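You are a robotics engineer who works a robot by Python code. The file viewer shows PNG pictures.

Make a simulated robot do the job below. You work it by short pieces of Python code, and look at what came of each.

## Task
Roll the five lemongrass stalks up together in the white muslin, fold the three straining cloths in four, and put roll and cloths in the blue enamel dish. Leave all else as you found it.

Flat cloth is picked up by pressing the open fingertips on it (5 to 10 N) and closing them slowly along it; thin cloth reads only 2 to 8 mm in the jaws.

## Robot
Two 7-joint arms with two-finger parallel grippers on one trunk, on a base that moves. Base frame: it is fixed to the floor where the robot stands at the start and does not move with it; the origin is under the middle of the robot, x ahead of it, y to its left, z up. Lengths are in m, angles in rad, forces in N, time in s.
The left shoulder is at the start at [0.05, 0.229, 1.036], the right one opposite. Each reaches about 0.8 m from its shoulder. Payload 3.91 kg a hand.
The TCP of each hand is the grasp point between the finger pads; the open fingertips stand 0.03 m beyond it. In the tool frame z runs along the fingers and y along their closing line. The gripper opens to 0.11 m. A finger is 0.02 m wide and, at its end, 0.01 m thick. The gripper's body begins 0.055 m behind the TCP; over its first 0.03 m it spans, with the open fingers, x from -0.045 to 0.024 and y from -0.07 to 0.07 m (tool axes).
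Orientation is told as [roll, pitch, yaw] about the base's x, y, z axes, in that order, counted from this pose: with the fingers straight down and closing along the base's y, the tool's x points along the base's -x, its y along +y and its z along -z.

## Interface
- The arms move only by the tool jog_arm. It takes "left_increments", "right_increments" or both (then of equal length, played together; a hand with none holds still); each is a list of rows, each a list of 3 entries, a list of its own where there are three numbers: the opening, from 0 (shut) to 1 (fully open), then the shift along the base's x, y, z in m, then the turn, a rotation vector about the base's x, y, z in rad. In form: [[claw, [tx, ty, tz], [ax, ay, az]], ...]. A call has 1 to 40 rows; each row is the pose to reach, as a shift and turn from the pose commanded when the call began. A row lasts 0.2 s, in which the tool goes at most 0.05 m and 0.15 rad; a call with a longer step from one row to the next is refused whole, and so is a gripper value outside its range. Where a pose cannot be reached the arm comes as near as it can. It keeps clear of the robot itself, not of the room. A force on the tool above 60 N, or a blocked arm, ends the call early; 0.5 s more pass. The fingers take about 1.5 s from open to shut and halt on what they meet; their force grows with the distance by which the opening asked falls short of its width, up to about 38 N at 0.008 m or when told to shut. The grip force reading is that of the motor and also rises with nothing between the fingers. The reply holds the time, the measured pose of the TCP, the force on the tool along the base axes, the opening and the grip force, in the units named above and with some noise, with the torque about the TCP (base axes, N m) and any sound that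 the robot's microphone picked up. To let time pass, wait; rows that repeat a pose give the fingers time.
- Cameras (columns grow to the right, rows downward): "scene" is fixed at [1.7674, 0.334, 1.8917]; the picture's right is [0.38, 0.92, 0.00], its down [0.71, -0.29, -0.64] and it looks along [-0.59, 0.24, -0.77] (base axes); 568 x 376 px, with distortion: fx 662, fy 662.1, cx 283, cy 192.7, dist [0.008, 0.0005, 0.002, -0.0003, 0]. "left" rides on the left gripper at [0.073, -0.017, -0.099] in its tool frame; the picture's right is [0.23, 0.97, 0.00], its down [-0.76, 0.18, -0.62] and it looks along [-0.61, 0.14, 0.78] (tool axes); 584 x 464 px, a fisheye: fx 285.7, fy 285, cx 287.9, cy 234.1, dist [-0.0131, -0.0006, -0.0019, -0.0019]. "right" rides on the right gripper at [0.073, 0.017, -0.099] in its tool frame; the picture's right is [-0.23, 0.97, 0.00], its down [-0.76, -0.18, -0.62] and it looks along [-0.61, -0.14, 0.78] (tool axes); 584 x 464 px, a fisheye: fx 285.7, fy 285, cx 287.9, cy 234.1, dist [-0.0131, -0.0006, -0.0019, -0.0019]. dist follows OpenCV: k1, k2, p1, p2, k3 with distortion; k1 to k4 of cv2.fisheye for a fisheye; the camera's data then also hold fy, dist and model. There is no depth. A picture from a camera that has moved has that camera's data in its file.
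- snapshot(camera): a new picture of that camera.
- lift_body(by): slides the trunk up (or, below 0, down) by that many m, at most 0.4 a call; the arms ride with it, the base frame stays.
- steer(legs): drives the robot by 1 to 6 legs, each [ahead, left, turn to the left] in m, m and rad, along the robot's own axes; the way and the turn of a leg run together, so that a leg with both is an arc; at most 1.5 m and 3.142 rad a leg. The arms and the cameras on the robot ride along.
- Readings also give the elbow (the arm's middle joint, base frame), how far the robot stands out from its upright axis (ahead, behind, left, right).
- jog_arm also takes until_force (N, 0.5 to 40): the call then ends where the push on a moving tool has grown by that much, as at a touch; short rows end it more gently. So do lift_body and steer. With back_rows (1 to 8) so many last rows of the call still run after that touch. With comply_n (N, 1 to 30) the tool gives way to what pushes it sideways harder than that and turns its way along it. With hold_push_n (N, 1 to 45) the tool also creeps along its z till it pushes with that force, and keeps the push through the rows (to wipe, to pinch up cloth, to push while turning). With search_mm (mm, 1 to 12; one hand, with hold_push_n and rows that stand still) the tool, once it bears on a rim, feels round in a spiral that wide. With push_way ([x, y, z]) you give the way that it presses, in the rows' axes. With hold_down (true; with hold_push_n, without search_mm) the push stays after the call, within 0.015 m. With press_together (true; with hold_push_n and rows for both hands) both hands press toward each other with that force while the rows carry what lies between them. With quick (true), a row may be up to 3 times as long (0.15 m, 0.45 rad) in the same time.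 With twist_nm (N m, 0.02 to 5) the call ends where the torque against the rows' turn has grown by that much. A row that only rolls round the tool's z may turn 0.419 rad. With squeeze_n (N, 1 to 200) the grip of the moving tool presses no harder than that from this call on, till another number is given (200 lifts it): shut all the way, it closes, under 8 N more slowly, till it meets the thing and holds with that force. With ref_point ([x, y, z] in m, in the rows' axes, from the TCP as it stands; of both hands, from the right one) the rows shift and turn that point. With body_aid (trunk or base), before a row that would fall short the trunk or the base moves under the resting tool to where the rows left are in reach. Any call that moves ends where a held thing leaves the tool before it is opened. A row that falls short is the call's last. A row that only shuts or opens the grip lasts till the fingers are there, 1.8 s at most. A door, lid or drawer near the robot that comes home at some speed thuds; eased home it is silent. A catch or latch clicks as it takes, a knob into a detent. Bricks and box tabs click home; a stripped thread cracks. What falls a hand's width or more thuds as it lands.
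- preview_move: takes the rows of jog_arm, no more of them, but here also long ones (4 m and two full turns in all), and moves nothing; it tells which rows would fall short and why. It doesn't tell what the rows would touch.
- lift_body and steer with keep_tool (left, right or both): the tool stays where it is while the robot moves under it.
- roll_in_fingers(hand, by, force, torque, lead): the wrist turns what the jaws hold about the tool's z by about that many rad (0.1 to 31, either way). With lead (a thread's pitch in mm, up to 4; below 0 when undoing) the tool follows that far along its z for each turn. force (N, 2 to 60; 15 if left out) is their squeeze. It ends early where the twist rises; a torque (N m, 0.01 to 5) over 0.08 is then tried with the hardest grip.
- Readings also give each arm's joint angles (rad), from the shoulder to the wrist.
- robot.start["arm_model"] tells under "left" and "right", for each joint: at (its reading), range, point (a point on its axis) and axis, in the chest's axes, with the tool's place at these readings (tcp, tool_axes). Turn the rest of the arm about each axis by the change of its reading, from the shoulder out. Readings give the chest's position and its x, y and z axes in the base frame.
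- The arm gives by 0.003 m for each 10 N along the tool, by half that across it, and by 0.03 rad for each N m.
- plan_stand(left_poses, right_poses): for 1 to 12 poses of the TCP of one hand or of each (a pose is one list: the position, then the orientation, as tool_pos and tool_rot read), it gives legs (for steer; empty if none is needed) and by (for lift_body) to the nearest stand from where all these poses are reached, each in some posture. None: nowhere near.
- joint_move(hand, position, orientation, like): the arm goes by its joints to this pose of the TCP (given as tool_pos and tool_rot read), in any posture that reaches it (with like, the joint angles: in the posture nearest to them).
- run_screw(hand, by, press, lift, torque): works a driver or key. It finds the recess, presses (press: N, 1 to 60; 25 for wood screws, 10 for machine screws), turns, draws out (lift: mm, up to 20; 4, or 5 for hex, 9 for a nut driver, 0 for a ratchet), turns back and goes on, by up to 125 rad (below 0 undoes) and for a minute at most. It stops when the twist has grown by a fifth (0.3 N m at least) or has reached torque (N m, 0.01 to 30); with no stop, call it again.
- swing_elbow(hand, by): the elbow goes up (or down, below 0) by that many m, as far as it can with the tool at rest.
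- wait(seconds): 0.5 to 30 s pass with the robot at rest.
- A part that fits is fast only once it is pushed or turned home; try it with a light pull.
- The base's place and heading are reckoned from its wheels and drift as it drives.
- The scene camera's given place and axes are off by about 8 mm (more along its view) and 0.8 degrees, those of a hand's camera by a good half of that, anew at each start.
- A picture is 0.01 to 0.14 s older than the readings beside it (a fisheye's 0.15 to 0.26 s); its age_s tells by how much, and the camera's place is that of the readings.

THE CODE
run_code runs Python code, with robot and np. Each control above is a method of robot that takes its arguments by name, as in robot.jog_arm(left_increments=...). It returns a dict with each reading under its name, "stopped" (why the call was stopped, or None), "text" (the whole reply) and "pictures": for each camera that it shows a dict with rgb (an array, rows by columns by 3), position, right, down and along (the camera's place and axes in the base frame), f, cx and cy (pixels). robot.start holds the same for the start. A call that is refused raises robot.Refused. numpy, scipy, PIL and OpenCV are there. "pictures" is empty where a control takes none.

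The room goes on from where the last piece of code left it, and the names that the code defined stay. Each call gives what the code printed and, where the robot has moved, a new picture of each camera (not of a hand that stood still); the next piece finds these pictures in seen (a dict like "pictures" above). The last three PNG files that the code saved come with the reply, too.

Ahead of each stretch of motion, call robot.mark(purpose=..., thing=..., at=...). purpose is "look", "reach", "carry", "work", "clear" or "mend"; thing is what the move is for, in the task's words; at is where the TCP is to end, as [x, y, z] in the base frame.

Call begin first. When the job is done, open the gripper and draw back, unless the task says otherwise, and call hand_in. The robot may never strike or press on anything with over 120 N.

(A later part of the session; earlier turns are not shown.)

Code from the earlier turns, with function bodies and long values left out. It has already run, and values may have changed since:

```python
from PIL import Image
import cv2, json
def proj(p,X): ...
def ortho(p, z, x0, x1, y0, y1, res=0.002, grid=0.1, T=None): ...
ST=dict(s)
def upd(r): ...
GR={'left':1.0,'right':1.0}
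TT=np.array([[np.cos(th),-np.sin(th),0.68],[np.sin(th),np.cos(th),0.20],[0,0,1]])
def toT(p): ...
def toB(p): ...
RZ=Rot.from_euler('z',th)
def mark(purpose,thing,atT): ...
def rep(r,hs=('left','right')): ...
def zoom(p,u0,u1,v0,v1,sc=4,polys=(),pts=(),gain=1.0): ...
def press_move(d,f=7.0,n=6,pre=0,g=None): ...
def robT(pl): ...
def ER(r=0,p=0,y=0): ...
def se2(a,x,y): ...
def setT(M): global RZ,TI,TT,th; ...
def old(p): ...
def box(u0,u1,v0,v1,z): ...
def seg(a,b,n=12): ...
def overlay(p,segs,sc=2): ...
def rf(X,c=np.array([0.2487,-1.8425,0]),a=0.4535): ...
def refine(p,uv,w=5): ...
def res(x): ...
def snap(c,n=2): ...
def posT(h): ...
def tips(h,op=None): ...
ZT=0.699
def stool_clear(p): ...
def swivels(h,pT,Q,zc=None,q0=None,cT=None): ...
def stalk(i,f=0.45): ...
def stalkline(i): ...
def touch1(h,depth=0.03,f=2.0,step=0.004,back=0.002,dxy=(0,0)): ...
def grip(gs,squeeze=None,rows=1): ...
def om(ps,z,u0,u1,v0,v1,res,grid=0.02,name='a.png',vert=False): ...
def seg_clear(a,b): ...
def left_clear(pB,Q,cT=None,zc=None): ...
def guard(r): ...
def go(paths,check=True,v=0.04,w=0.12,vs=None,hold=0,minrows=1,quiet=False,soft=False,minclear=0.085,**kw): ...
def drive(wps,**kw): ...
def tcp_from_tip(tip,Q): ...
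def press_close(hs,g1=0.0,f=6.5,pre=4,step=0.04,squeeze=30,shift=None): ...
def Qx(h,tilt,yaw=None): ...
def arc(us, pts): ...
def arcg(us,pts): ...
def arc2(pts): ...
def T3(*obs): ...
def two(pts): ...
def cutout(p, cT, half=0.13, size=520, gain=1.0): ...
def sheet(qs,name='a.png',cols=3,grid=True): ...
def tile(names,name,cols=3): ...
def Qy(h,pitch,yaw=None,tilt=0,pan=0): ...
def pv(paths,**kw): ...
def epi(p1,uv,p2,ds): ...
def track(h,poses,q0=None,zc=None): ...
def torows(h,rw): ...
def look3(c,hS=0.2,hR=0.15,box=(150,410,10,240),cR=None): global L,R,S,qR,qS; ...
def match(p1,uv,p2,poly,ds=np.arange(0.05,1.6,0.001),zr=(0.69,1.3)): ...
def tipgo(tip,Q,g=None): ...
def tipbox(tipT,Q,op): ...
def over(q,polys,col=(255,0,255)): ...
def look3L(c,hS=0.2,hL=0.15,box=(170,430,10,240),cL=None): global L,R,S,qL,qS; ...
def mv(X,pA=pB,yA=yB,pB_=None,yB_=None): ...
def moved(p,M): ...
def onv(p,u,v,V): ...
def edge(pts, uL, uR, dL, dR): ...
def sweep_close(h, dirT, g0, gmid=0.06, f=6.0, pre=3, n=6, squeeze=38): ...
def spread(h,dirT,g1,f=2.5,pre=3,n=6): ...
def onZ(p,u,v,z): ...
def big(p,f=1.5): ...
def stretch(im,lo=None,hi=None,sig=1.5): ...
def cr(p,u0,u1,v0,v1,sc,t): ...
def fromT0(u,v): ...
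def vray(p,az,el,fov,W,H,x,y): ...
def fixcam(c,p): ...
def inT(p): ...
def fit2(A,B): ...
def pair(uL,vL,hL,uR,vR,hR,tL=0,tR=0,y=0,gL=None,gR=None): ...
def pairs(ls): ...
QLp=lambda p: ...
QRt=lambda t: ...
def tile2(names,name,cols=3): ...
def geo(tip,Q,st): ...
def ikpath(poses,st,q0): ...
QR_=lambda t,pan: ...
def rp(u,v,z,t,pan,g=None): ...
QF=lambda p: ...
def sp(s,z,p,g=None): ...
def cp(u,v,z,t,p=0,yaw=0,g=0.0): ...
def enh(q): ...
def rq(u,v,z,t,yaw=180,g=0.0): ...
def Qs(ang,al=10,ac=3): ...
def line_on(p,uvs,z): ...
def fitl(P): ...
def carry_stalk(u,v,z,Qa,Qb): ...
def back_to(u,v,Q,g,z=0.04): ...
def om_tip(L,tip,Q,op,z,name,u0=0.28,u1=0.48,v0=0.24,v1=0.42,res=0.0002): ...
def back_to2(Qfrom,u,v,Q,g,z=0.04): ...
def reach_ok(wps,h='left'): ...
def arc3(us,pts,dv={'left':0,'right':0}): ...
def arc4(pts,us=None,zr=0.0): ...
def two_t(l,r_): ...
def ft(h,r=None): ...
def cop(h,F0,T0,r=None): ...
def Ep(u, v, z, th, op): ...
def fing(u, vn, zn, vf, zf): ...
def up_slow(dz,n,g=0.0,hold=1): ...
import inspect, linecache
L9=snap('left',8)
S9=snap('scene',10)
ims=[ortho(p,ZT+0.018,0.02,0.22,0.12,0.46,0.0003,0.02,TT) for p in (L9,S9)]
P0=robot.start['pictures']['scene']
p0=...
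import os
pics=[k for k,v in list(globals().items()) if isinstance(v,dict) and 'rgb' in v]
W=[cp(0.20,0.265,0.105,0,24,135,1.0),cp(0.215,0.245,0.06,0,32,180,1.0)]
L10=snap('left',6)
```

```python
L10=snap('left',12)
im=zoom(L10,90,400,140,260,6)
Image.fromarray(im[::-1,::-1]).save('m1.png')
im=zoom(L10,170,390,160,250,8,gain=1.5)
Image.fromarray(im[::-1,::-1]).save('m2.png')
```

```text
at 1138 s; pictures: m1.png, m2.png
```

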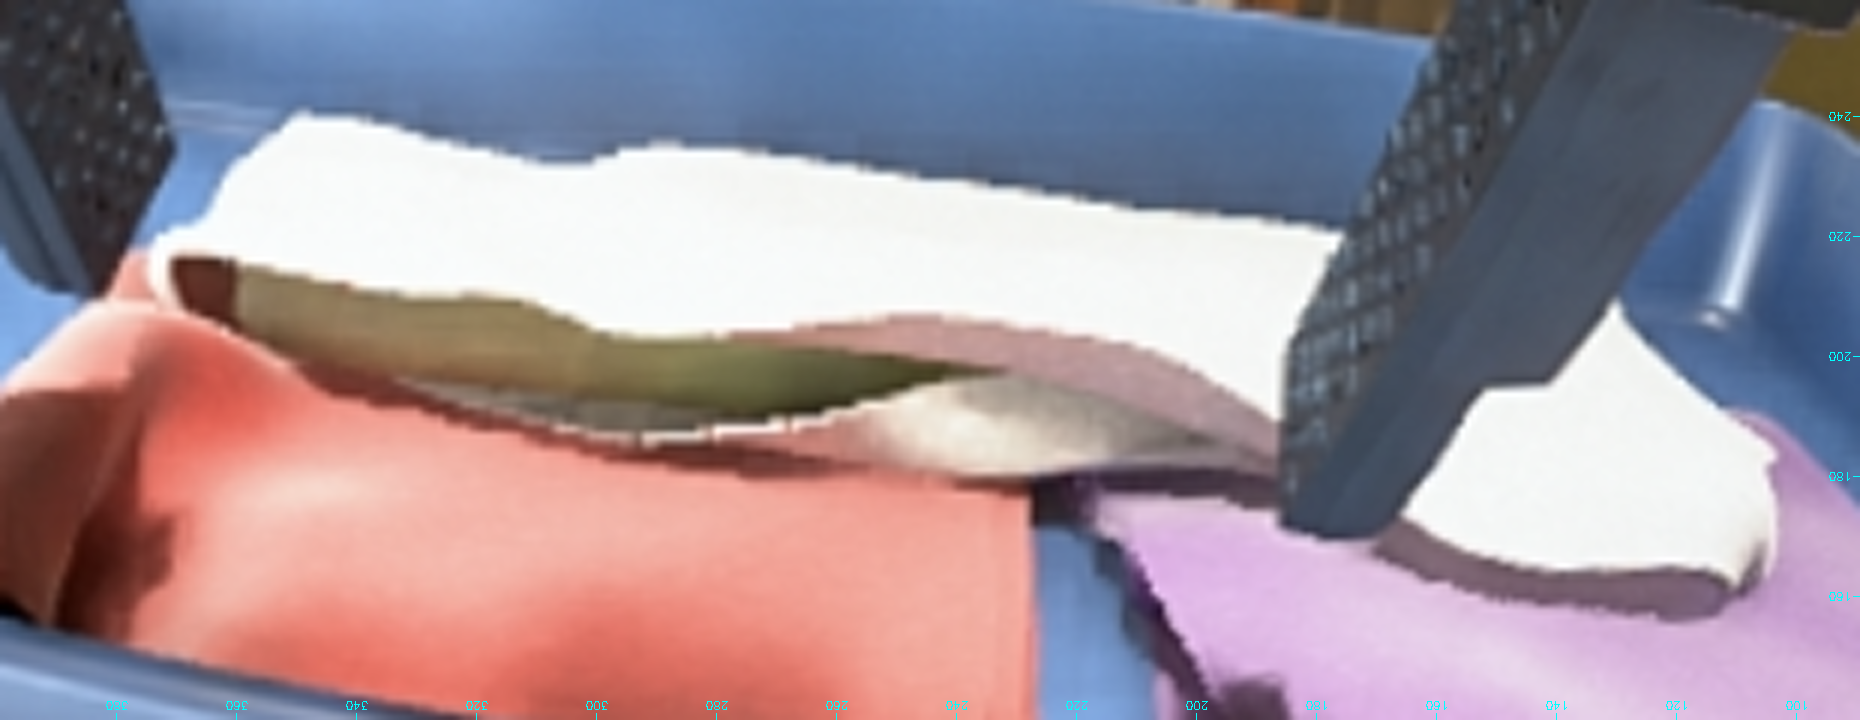

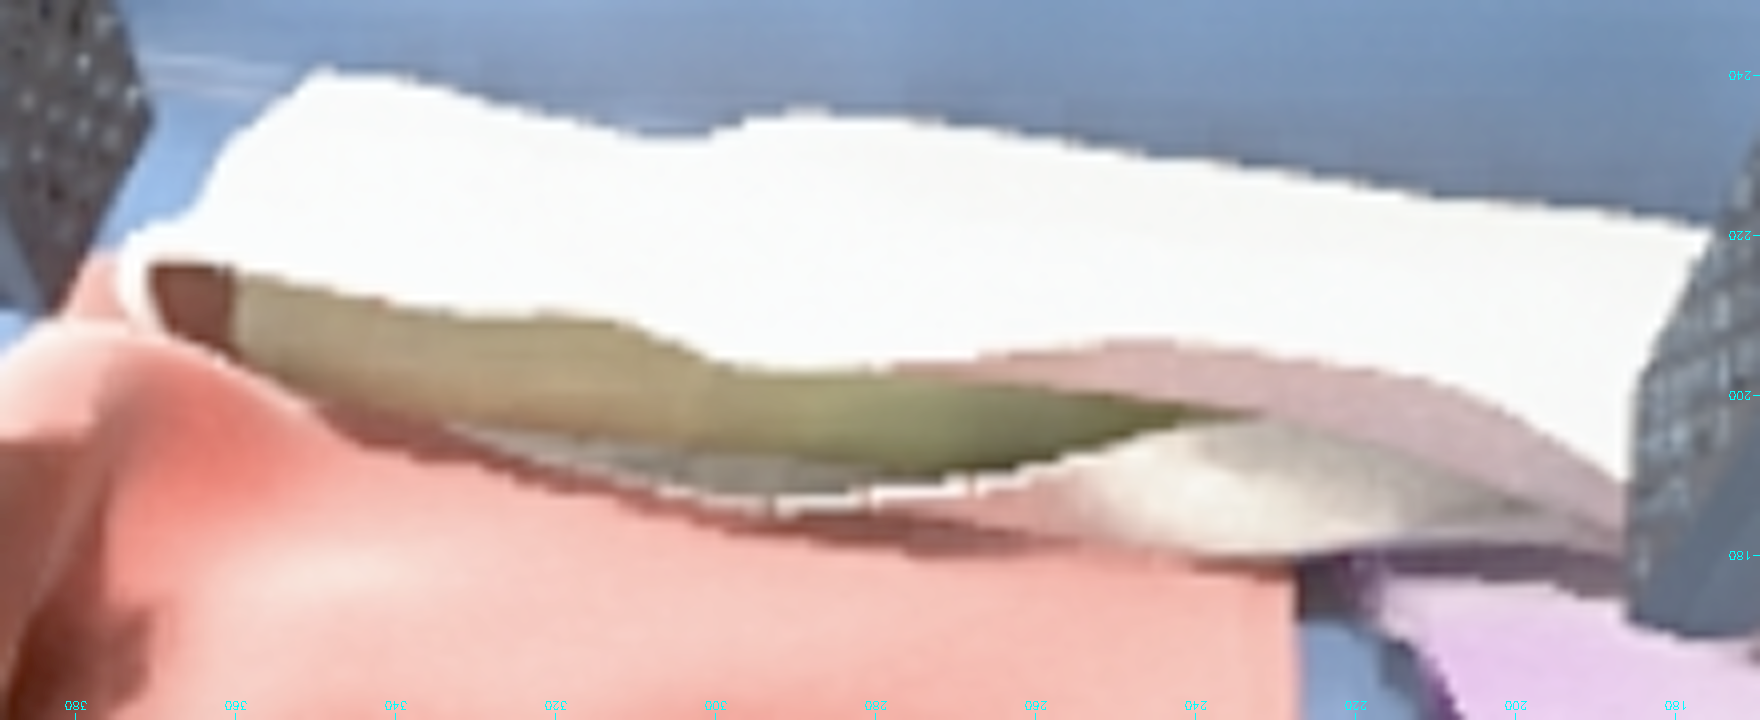

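```python
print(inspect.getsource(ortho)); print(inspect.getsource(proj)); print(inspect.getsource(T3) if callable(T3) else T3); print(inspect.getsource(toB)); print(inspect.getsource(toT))
def vortho(p,u,v0,v1,z0,z1,res,gain=1.0):
    vs=np.arange(v0,v1,res); zs=np.arange(z1,z0,-res)
    V,Z=np.meshgrid(vs,zs)
    o=toB(np.array([0,0,0.]))
    P=o+RZ.apply(np.stack([np.full(V.size,u),V.ravel(),Z.ravel()+ZT],1))
    uv=proj(p,P).reshape(V.shape+(2,)).astype(np.float32)
    im=cv2.remap(p['rgb'],uv[...,0],uv[...,1],cv2.INTER_CUBIC)
    if gain!=1: im=(255*(im/255.)**(1/gain)).astype(np.uint8)
    im=np.ascontiguousarray(im)
    for v in np.arange(np.ceil(v0/0.02)*0.02,v1,0.02):
        x=int((v-v0)/res); cv2.line(im,(x,0),(x,im.shape[0]),(200,200,0),1); cv2.putText(im,'%.2f'%v,(x+2,12),0,.4,(0,255,255),1)
    for z in np.arange(np.ceil(z0/0.01)*0.01,z1,0.01):
        y=int((z1-z)/res); cv2.line(im,(0,y),(im.shape[1],y),(200,200,0),1); cv2.putText(im,'%.2f'%z,(2,y-2),0,.4,(0,255,255),1)
    return im
Image.fromarray(np.vstack([vortho(L10,u,0.13,0.43,-0.01,0.07,0.0002) for u in (0.157,0.12,0.07)])).save('m1.png')
```

```text
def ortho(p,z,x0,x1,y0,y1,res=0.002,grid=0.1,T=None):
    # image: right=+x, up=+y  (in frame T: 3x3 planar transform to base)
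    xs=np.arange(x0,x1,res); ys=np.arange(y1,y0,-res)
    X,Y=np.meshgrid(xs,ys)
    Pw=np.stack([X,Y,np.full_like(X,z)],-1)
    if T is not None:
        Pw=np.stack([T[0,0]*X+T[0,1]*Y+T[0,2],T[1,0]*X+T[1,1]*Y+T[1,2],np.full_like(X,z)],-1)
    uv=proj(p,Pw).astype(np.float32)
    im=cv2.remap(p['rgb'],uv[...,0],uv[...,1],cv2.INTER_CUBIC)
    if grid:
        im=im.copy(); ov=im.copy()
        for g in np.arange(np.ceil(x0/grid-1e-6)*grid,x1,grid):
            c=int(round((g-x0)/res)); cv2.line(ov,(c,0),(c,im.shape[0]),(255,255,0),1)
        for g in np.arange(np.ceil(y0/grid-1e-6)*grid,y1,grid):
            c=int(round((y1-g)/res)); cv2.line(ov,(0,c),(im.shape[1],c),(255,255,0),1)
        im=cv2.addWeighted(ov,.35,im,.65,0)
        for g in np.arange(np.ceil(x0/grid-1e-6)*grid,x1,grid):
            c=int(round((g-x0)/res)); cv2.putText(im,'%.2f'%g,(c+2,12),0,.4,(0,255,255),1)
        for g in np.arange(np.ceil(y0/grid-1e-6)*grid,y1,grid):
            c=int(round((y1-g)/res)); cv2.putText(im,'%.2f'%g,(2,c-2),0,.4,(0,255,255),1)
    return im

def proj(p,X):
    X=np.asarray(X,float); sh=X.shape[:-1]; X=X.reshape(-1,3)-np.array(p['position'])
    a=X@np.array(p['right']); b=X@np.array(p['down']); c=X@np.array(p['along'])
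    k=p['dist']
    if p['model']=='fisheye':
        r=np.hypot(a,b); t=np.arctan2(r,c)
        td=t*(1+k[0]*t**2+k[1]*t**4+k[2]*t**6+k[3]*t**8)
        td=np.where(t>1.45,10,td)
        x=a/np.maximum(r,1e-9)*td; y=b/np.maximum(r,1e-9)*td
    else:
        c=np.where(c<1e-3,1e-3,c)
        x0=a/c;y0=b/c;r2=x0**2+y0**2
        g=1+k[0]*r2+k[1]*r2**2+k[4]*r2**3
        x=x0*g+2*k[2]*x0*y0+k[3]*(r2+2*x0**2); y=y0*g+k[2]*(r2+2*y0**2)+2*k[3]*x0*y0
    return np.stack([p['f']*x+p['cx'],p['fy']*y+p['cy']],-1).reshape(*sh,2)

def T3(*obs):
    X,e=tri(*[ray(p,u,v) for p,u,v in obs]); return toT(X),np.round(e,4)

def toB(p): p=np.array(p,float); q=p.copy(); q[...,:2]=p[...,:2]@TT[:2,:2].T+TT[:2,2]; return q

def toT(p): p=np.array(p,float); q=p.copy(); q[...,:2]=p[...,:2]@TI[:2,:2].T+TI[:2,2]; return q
at 1138 s; pictures: m1.png
```

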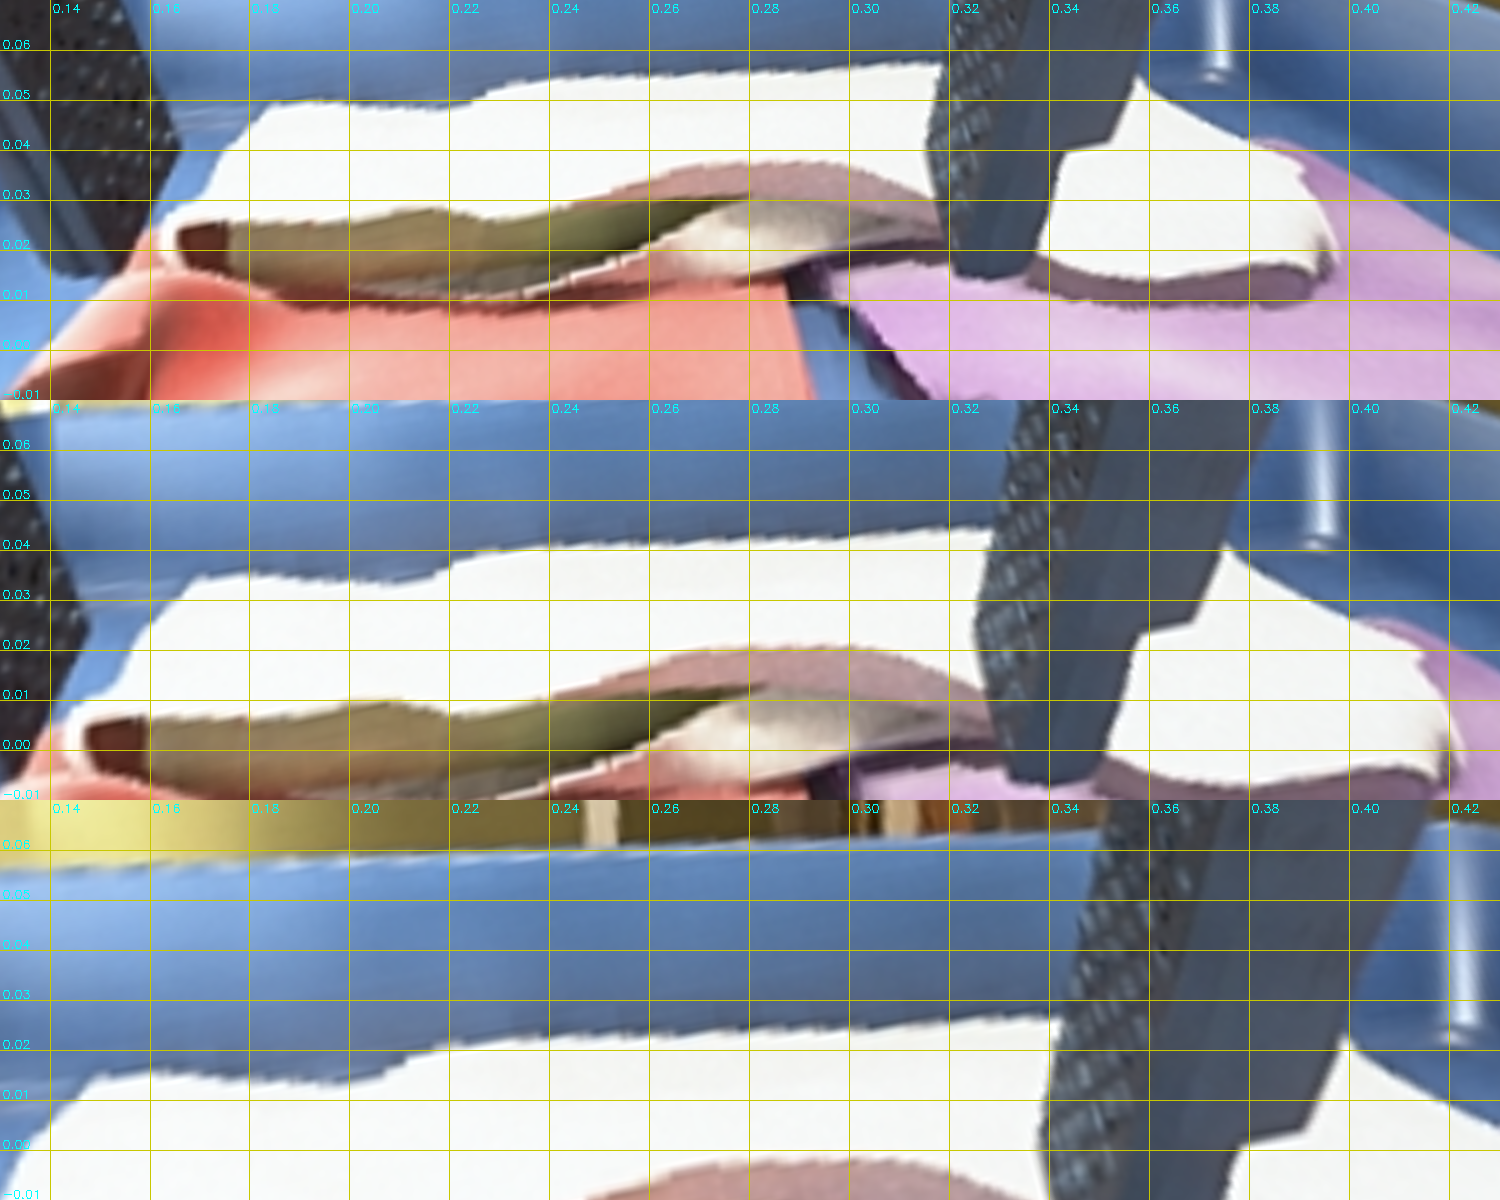

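```python
W=[cp(0.135,0.225,0.056,0,43,180,1.0)]
pv({'left':W})
mark('look','muslin roll',list(W[-1][0]))
r=go({'left':W},v=0.025,hold=1,until_force=5)
L11=snap('left',12); S11=snap('scene',6)
print(toT(np.array(L11['position'])),ST['left_joint angles'])
im=zoom(L11,40,460,40,230,4.5 if False else 4)
Image.fromarray(im[::-1,::-1]).save('m1.png')
```

```text
2 rows; clear 0.10928347052818227 | every row is in reach
t=1141.1 stopped=None
  left [0.1556 0.226  0.7776] [  0.3 -43.1 179.9] F [-0.4, 0.4, -1.3] open 0.1098 gf 0.0
  # stops so far: 2
  elbows [0.31   0.0423 1.1519] [ 1.2326 -0.2772  1.114 ]
[0.2843 0.2452 0.795 ] [0.915, 1.74, -1.946, 1.349, 1.054, -0.927, 2.304]
at 1141 s; pictures: scene, left, m1.png
```

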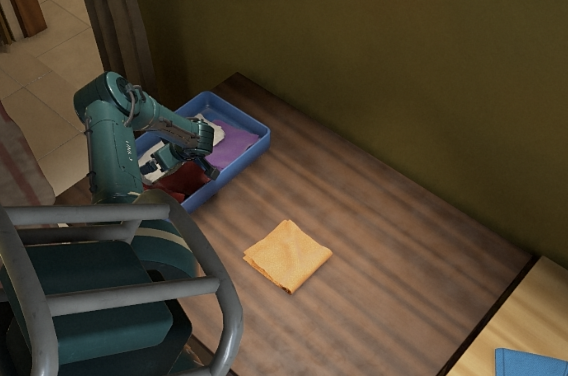

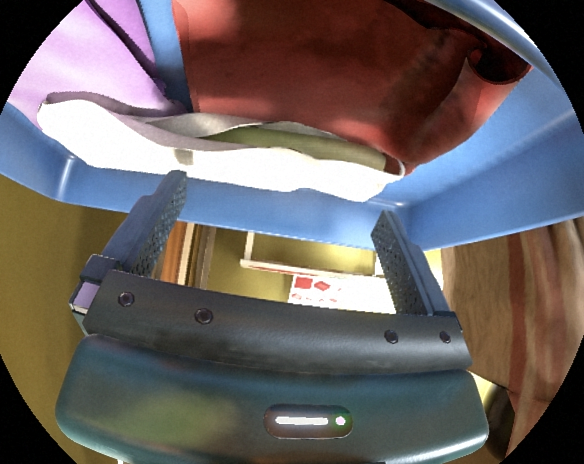

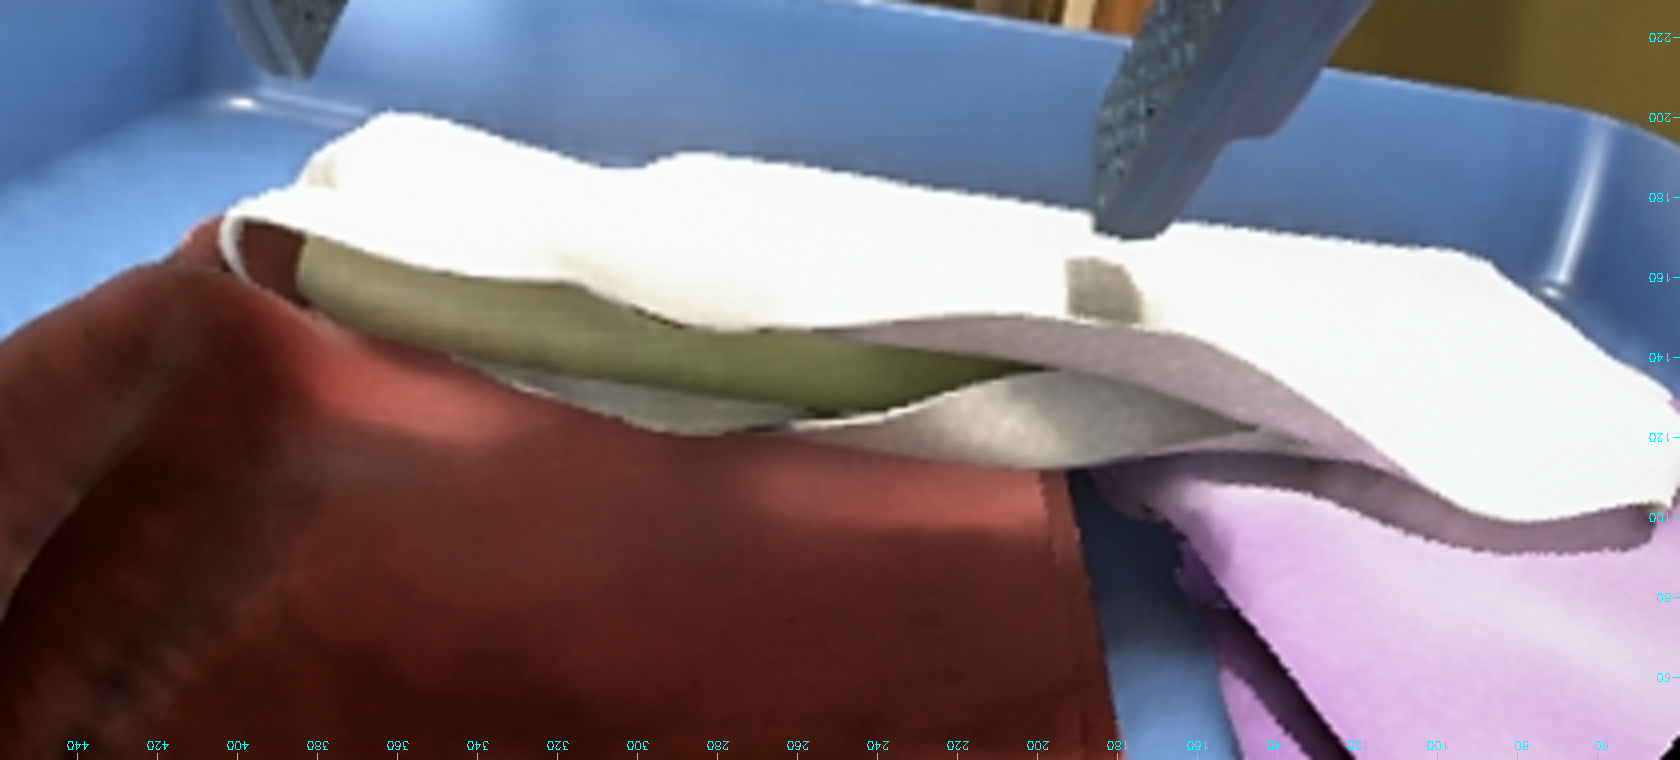

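```python
W=[cp(0.145,0.265,0.062,0,22,180,0.6),cp(0.146,0.287,0.048,0,10,180,0.42)]
pv({'left':W+[cp(0.146,0.287,0.025,0,10,180,0.42)]})
mark('mend','muslin roll',list(cp(0.146,0.287,0.033,0,10,180,0.42)[0]))
r=go({'left':W},v=0.025,hold=2)
F0,T0=ft('left')
L12=snap('left',4)
Image.fromarray(zoom(L12,40,540,0,320,3)[::-1,::-1]).save('m1.png')
```

```text
7 rows; clear 0.11165289886232098 | every row is in reach
t=1143.2 stopped=None
  left [0.151  0.2859 0.7758] [   0.    -9.9 -179.9] F [-0.5, 0.2, -1.1] open 0.0798 gf 0.1
  # stops so far: 2
  elbows [0.3338 0.0771 1.1188] [ 1.2326 -0.2772  1.114 ]
at 1145 s; pictures: scene, left, m1.png
```

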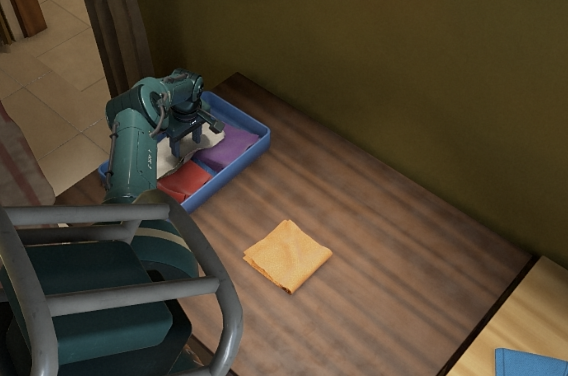

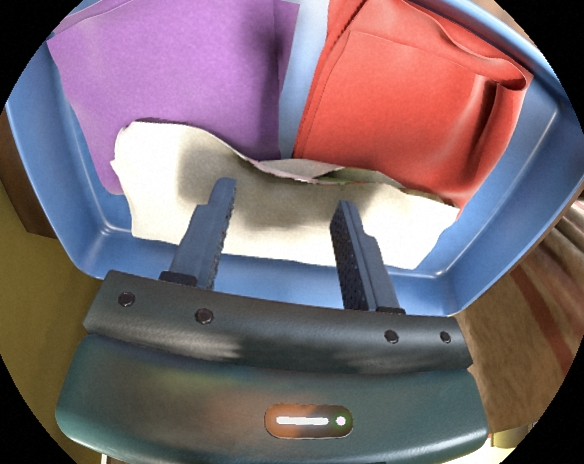

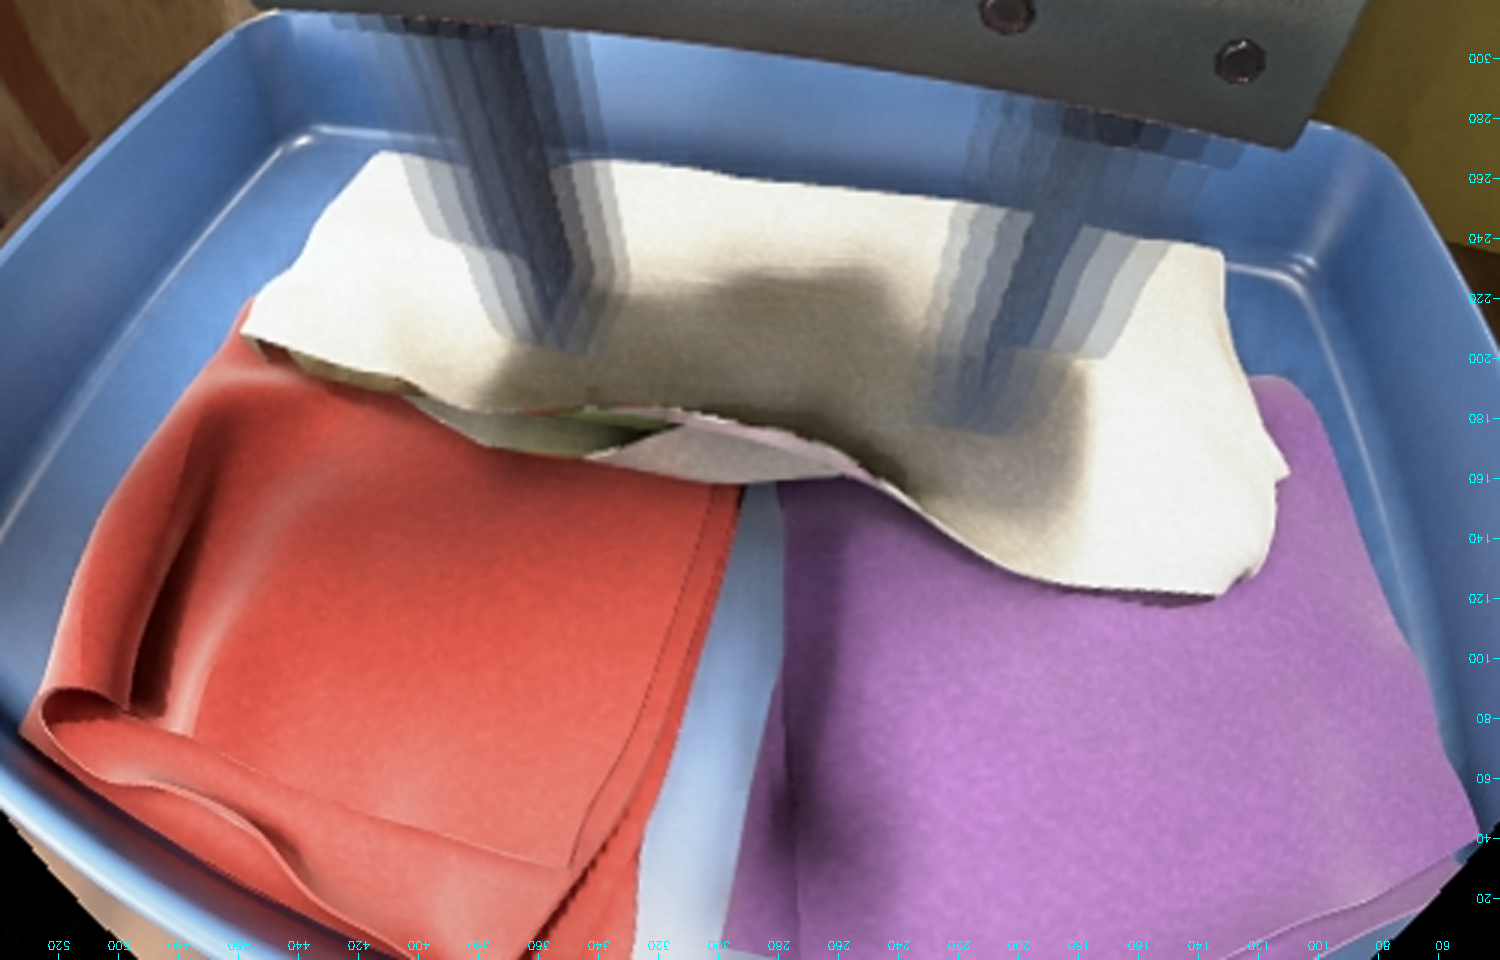

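```python
L12=snap('left',6)
ims=[]
for z in (0.016,0.030):
    for p in (L9,L12,L11):
        ims.append(ortho(p,ZT+z,0.10,0.19,0.14,0.42,0.0003,0.01,TT))
Image.fromarray(np.hstack(ims)).save('m1.png')
```

```text
at 1145 s; pictures: m1.png
```

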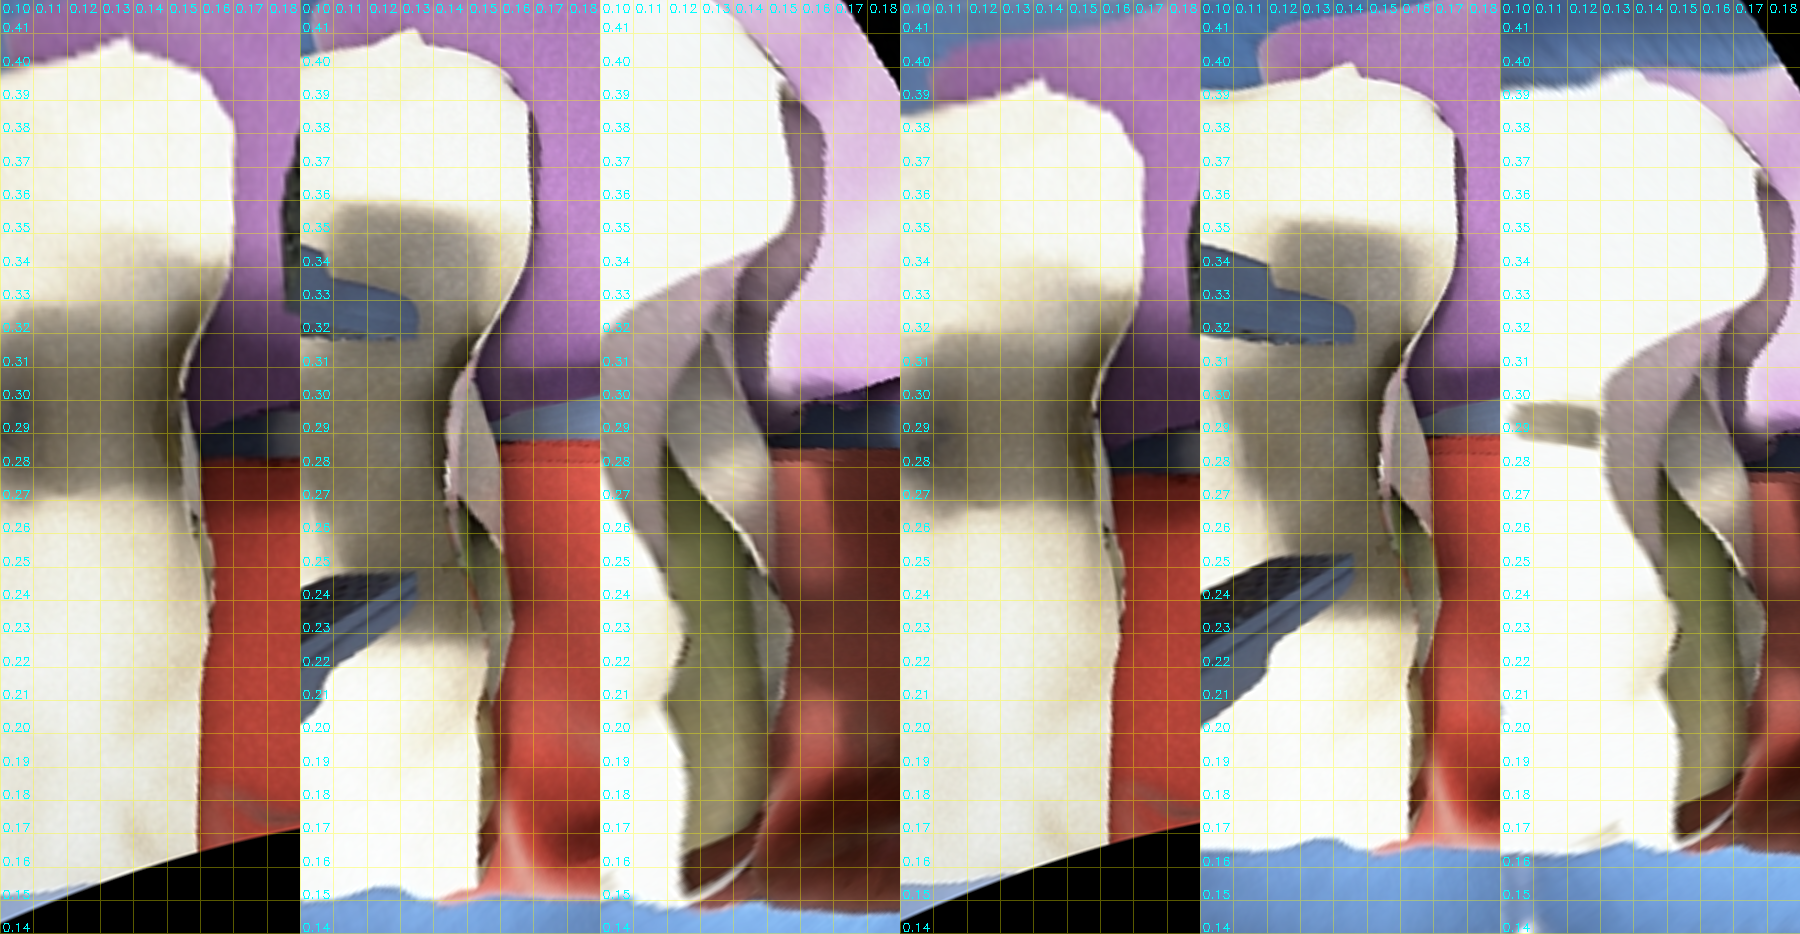

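```python
F0,T0=ft('left')
r=touch1('left',depth=0.022,f=2.5,step=0.003,back=0,dxy=(0.003,0))
print('tip z',posT('left')[2]-0.0295-ZT); print(cop('left',F0,T0))
L13=snap('left',3)
Image.fromarray(zoom(L13,40,540,40,300,3)[::-1,::-1]).save('m1.png')
```

```text
t=1147.2 stopped=stopped in row 8 (left hand): the force on the tool changed by as much as was asked; the commanded pose now lies on the row's line, as far along as the tool got
  left [0.1532 0.2851 0.7584] [  0.   -9.9 179.9] F [-0.2, -0.3, -0.4] open 0.0498 gf 0.1
  # stops so far: 2
  # stopped in row 8 (left hand): the force on the tool changed by as much as was asked; the commanded pose now lies on the row's line, as far along as the tool got
tip z 0.029900000000000038
{'F': array([-0.05, -0.58,  0.7 ]), 'T': array([ 0.034,  0.013, -0.01 ]), 'rv': np.float64(0.0732), 'ru': np.float64(-0.0159)}
at 1148 s; pictures: scene, left, m1.png
```

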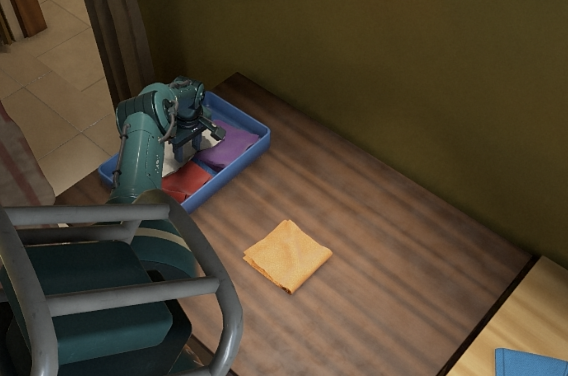

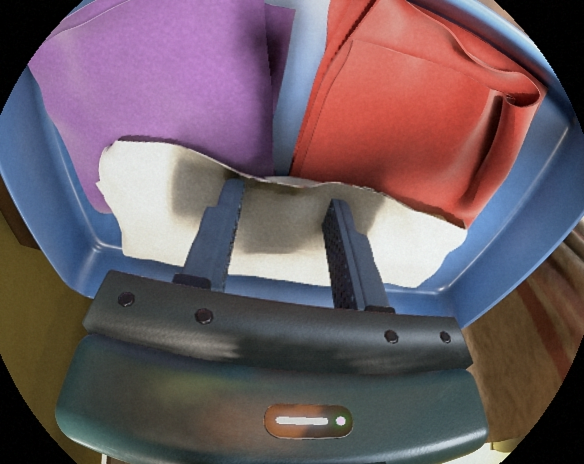

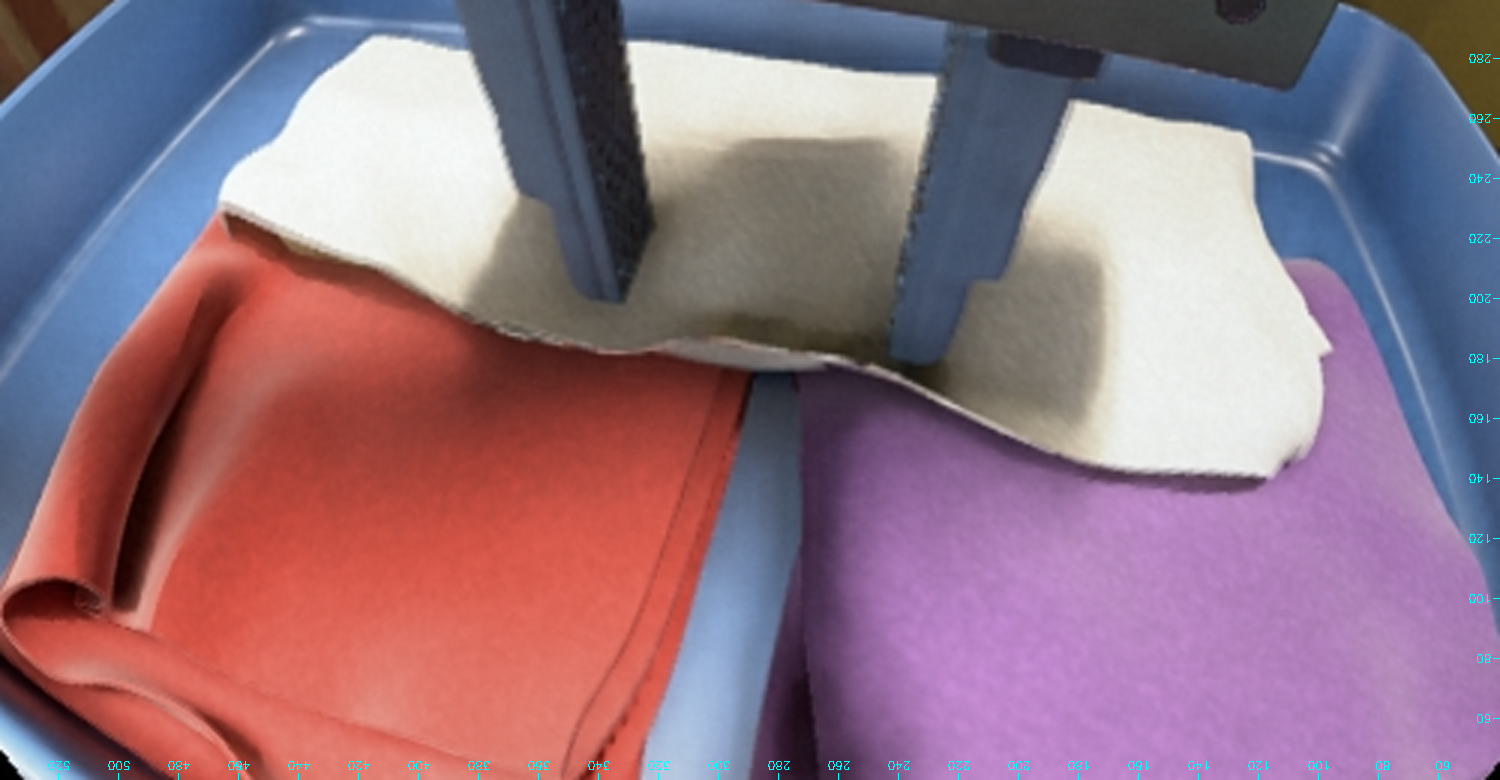

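```python
r=upd(robot.jog_arm(left_increments=[[GR['left'],[0,0,0],[0,0,0]]]*4,hold_push_n=4.0)); rep(r,['left'])
zt=posT('left')[2]-0.0295-ZT; print('tip z',zt,cop('left',F0,T0))
if zt>0.0235:
    r=press_close(['left'],f=4.0,pre=1,step=0.05,squeeze=20)
    print('tip z',posT('left')[2]-0.0295-ZT,cop('left',F0,T0))
L13=snap('left',3)
Image.fromarray(zoom(L13,40,540,40,300,3)[::-1,::-1]).save('m1.png')
```

```text
t=1148.9 stopped=None
  left [0.1527 0.2857 0.7563] [  0.2 -10.  179.9] F [-0.7, 1.4, 3.4] open 0.0465 gf 0.1
  # stops so far: 2
tip z 0.027800000000000047 {'F': array([0.54, 1.09, 4.5 ]), 'T': array([-0.115,  0.046,  0.01 ]), 'rv': np.float64(-0.0328), 'ru': np.float64(-0.0138)}
t=1161.8 stopped=None
  left [0.1523 0.2857 0.7558] [   0.    -9.9 -179.9] F [0.1, 0.9, 2.8] open 0.0022 gf 19.7
  # stops so far: 2
tip z 0.027300000000000102 {'F': array([0.9 , 0.22, 3.9 ]), 'T': array([-0.031,  0.059,  0.01 ]), 'rv': np.float64(-0.0096), 'ru': np.float64(-0.0221)}
at 1162 s; pictures: scene, left, m1.png
```

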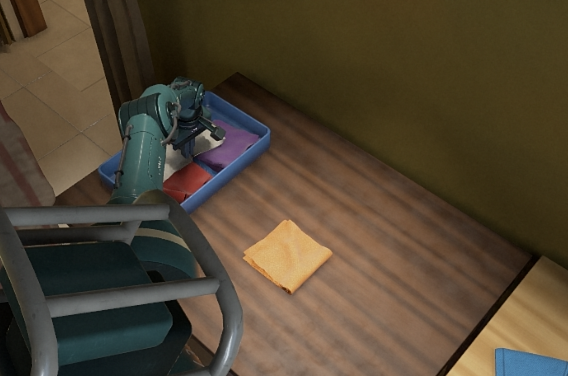

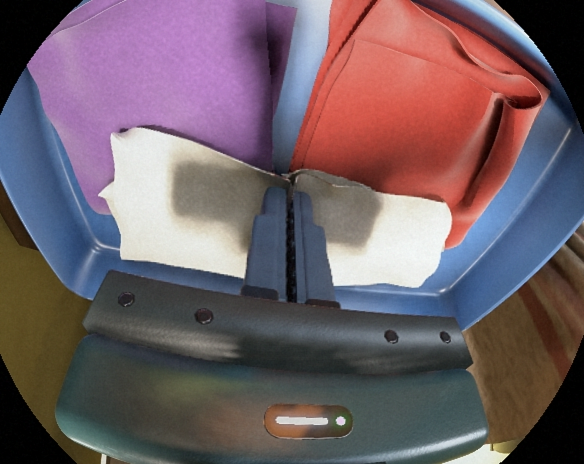

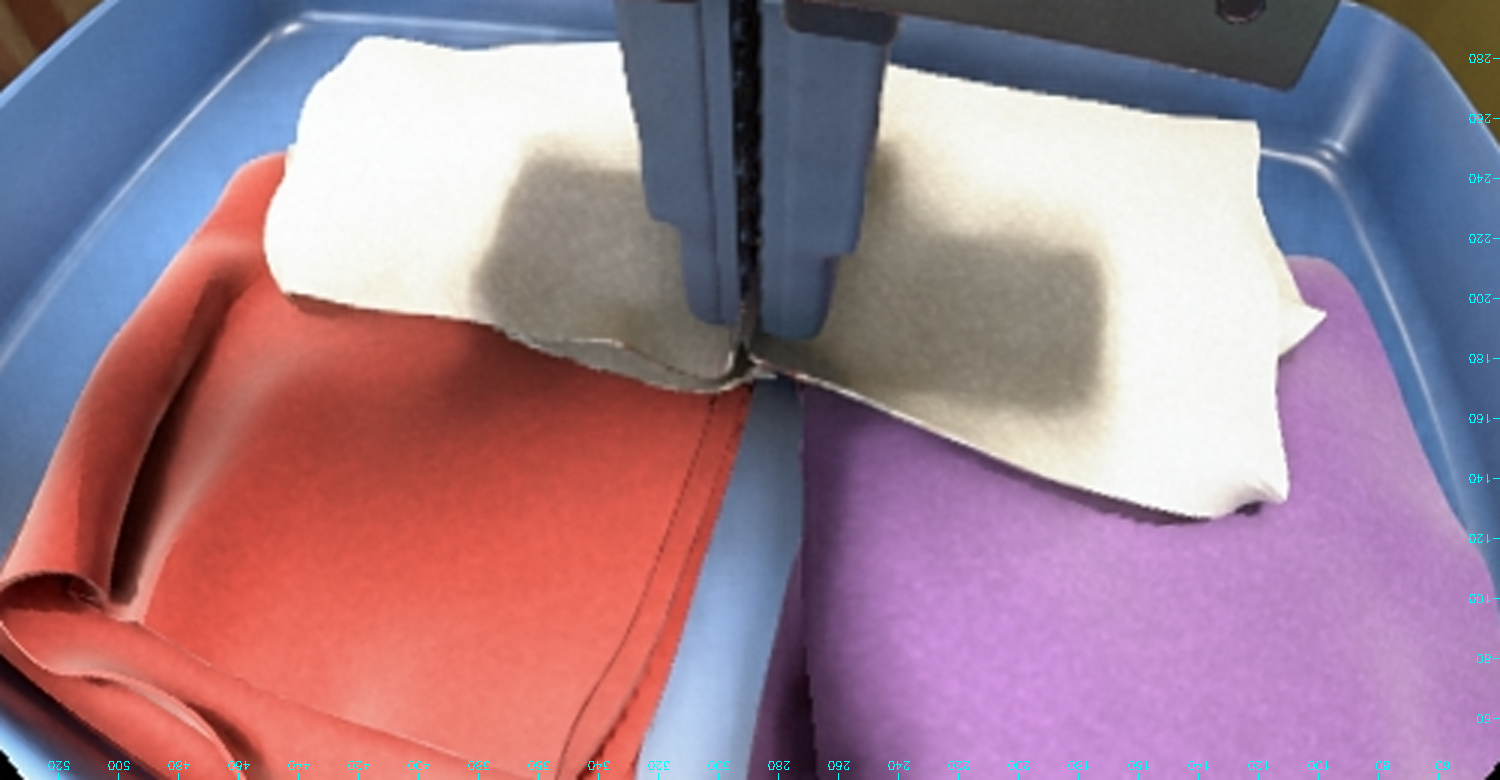

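```python
W=[cp(0.142,0.2857,0.045,0,12,180,0.0),cp(0.122,0.2857,0.070,0,20,180,0.0),cp(0.092,0.2857,0.088,0,28,180,0.0)]
mark('mend','white muslin',list(W[-1][0]))
r=go({'left':W},v=0.012,hold=2)
L14=snap('left',6); S14=snap('scene',6)
Image.fromarray(zoom(L14,20,560,0,260,3)[::-1,::-1]).save('m1.png')
Image.fromarray(zoom(S14,110,260,90,220,9,gain=1.4)).save('m2.png')
```

```text
t=1164.5 stopped=None
  left [0.1071 0.2856 0.8112] [  -0.1  -28.1 -179.9] F [-0.2, 0.4, -1.2] open 0.0022 gf 19.7
  # stops so far: 2
  elbows [0.3194 0.0591 1.1338] [ 1.2326 -0.2772  1.114 ]
at 1165 s; pictures: scene, left, m1.png, m2.png
```

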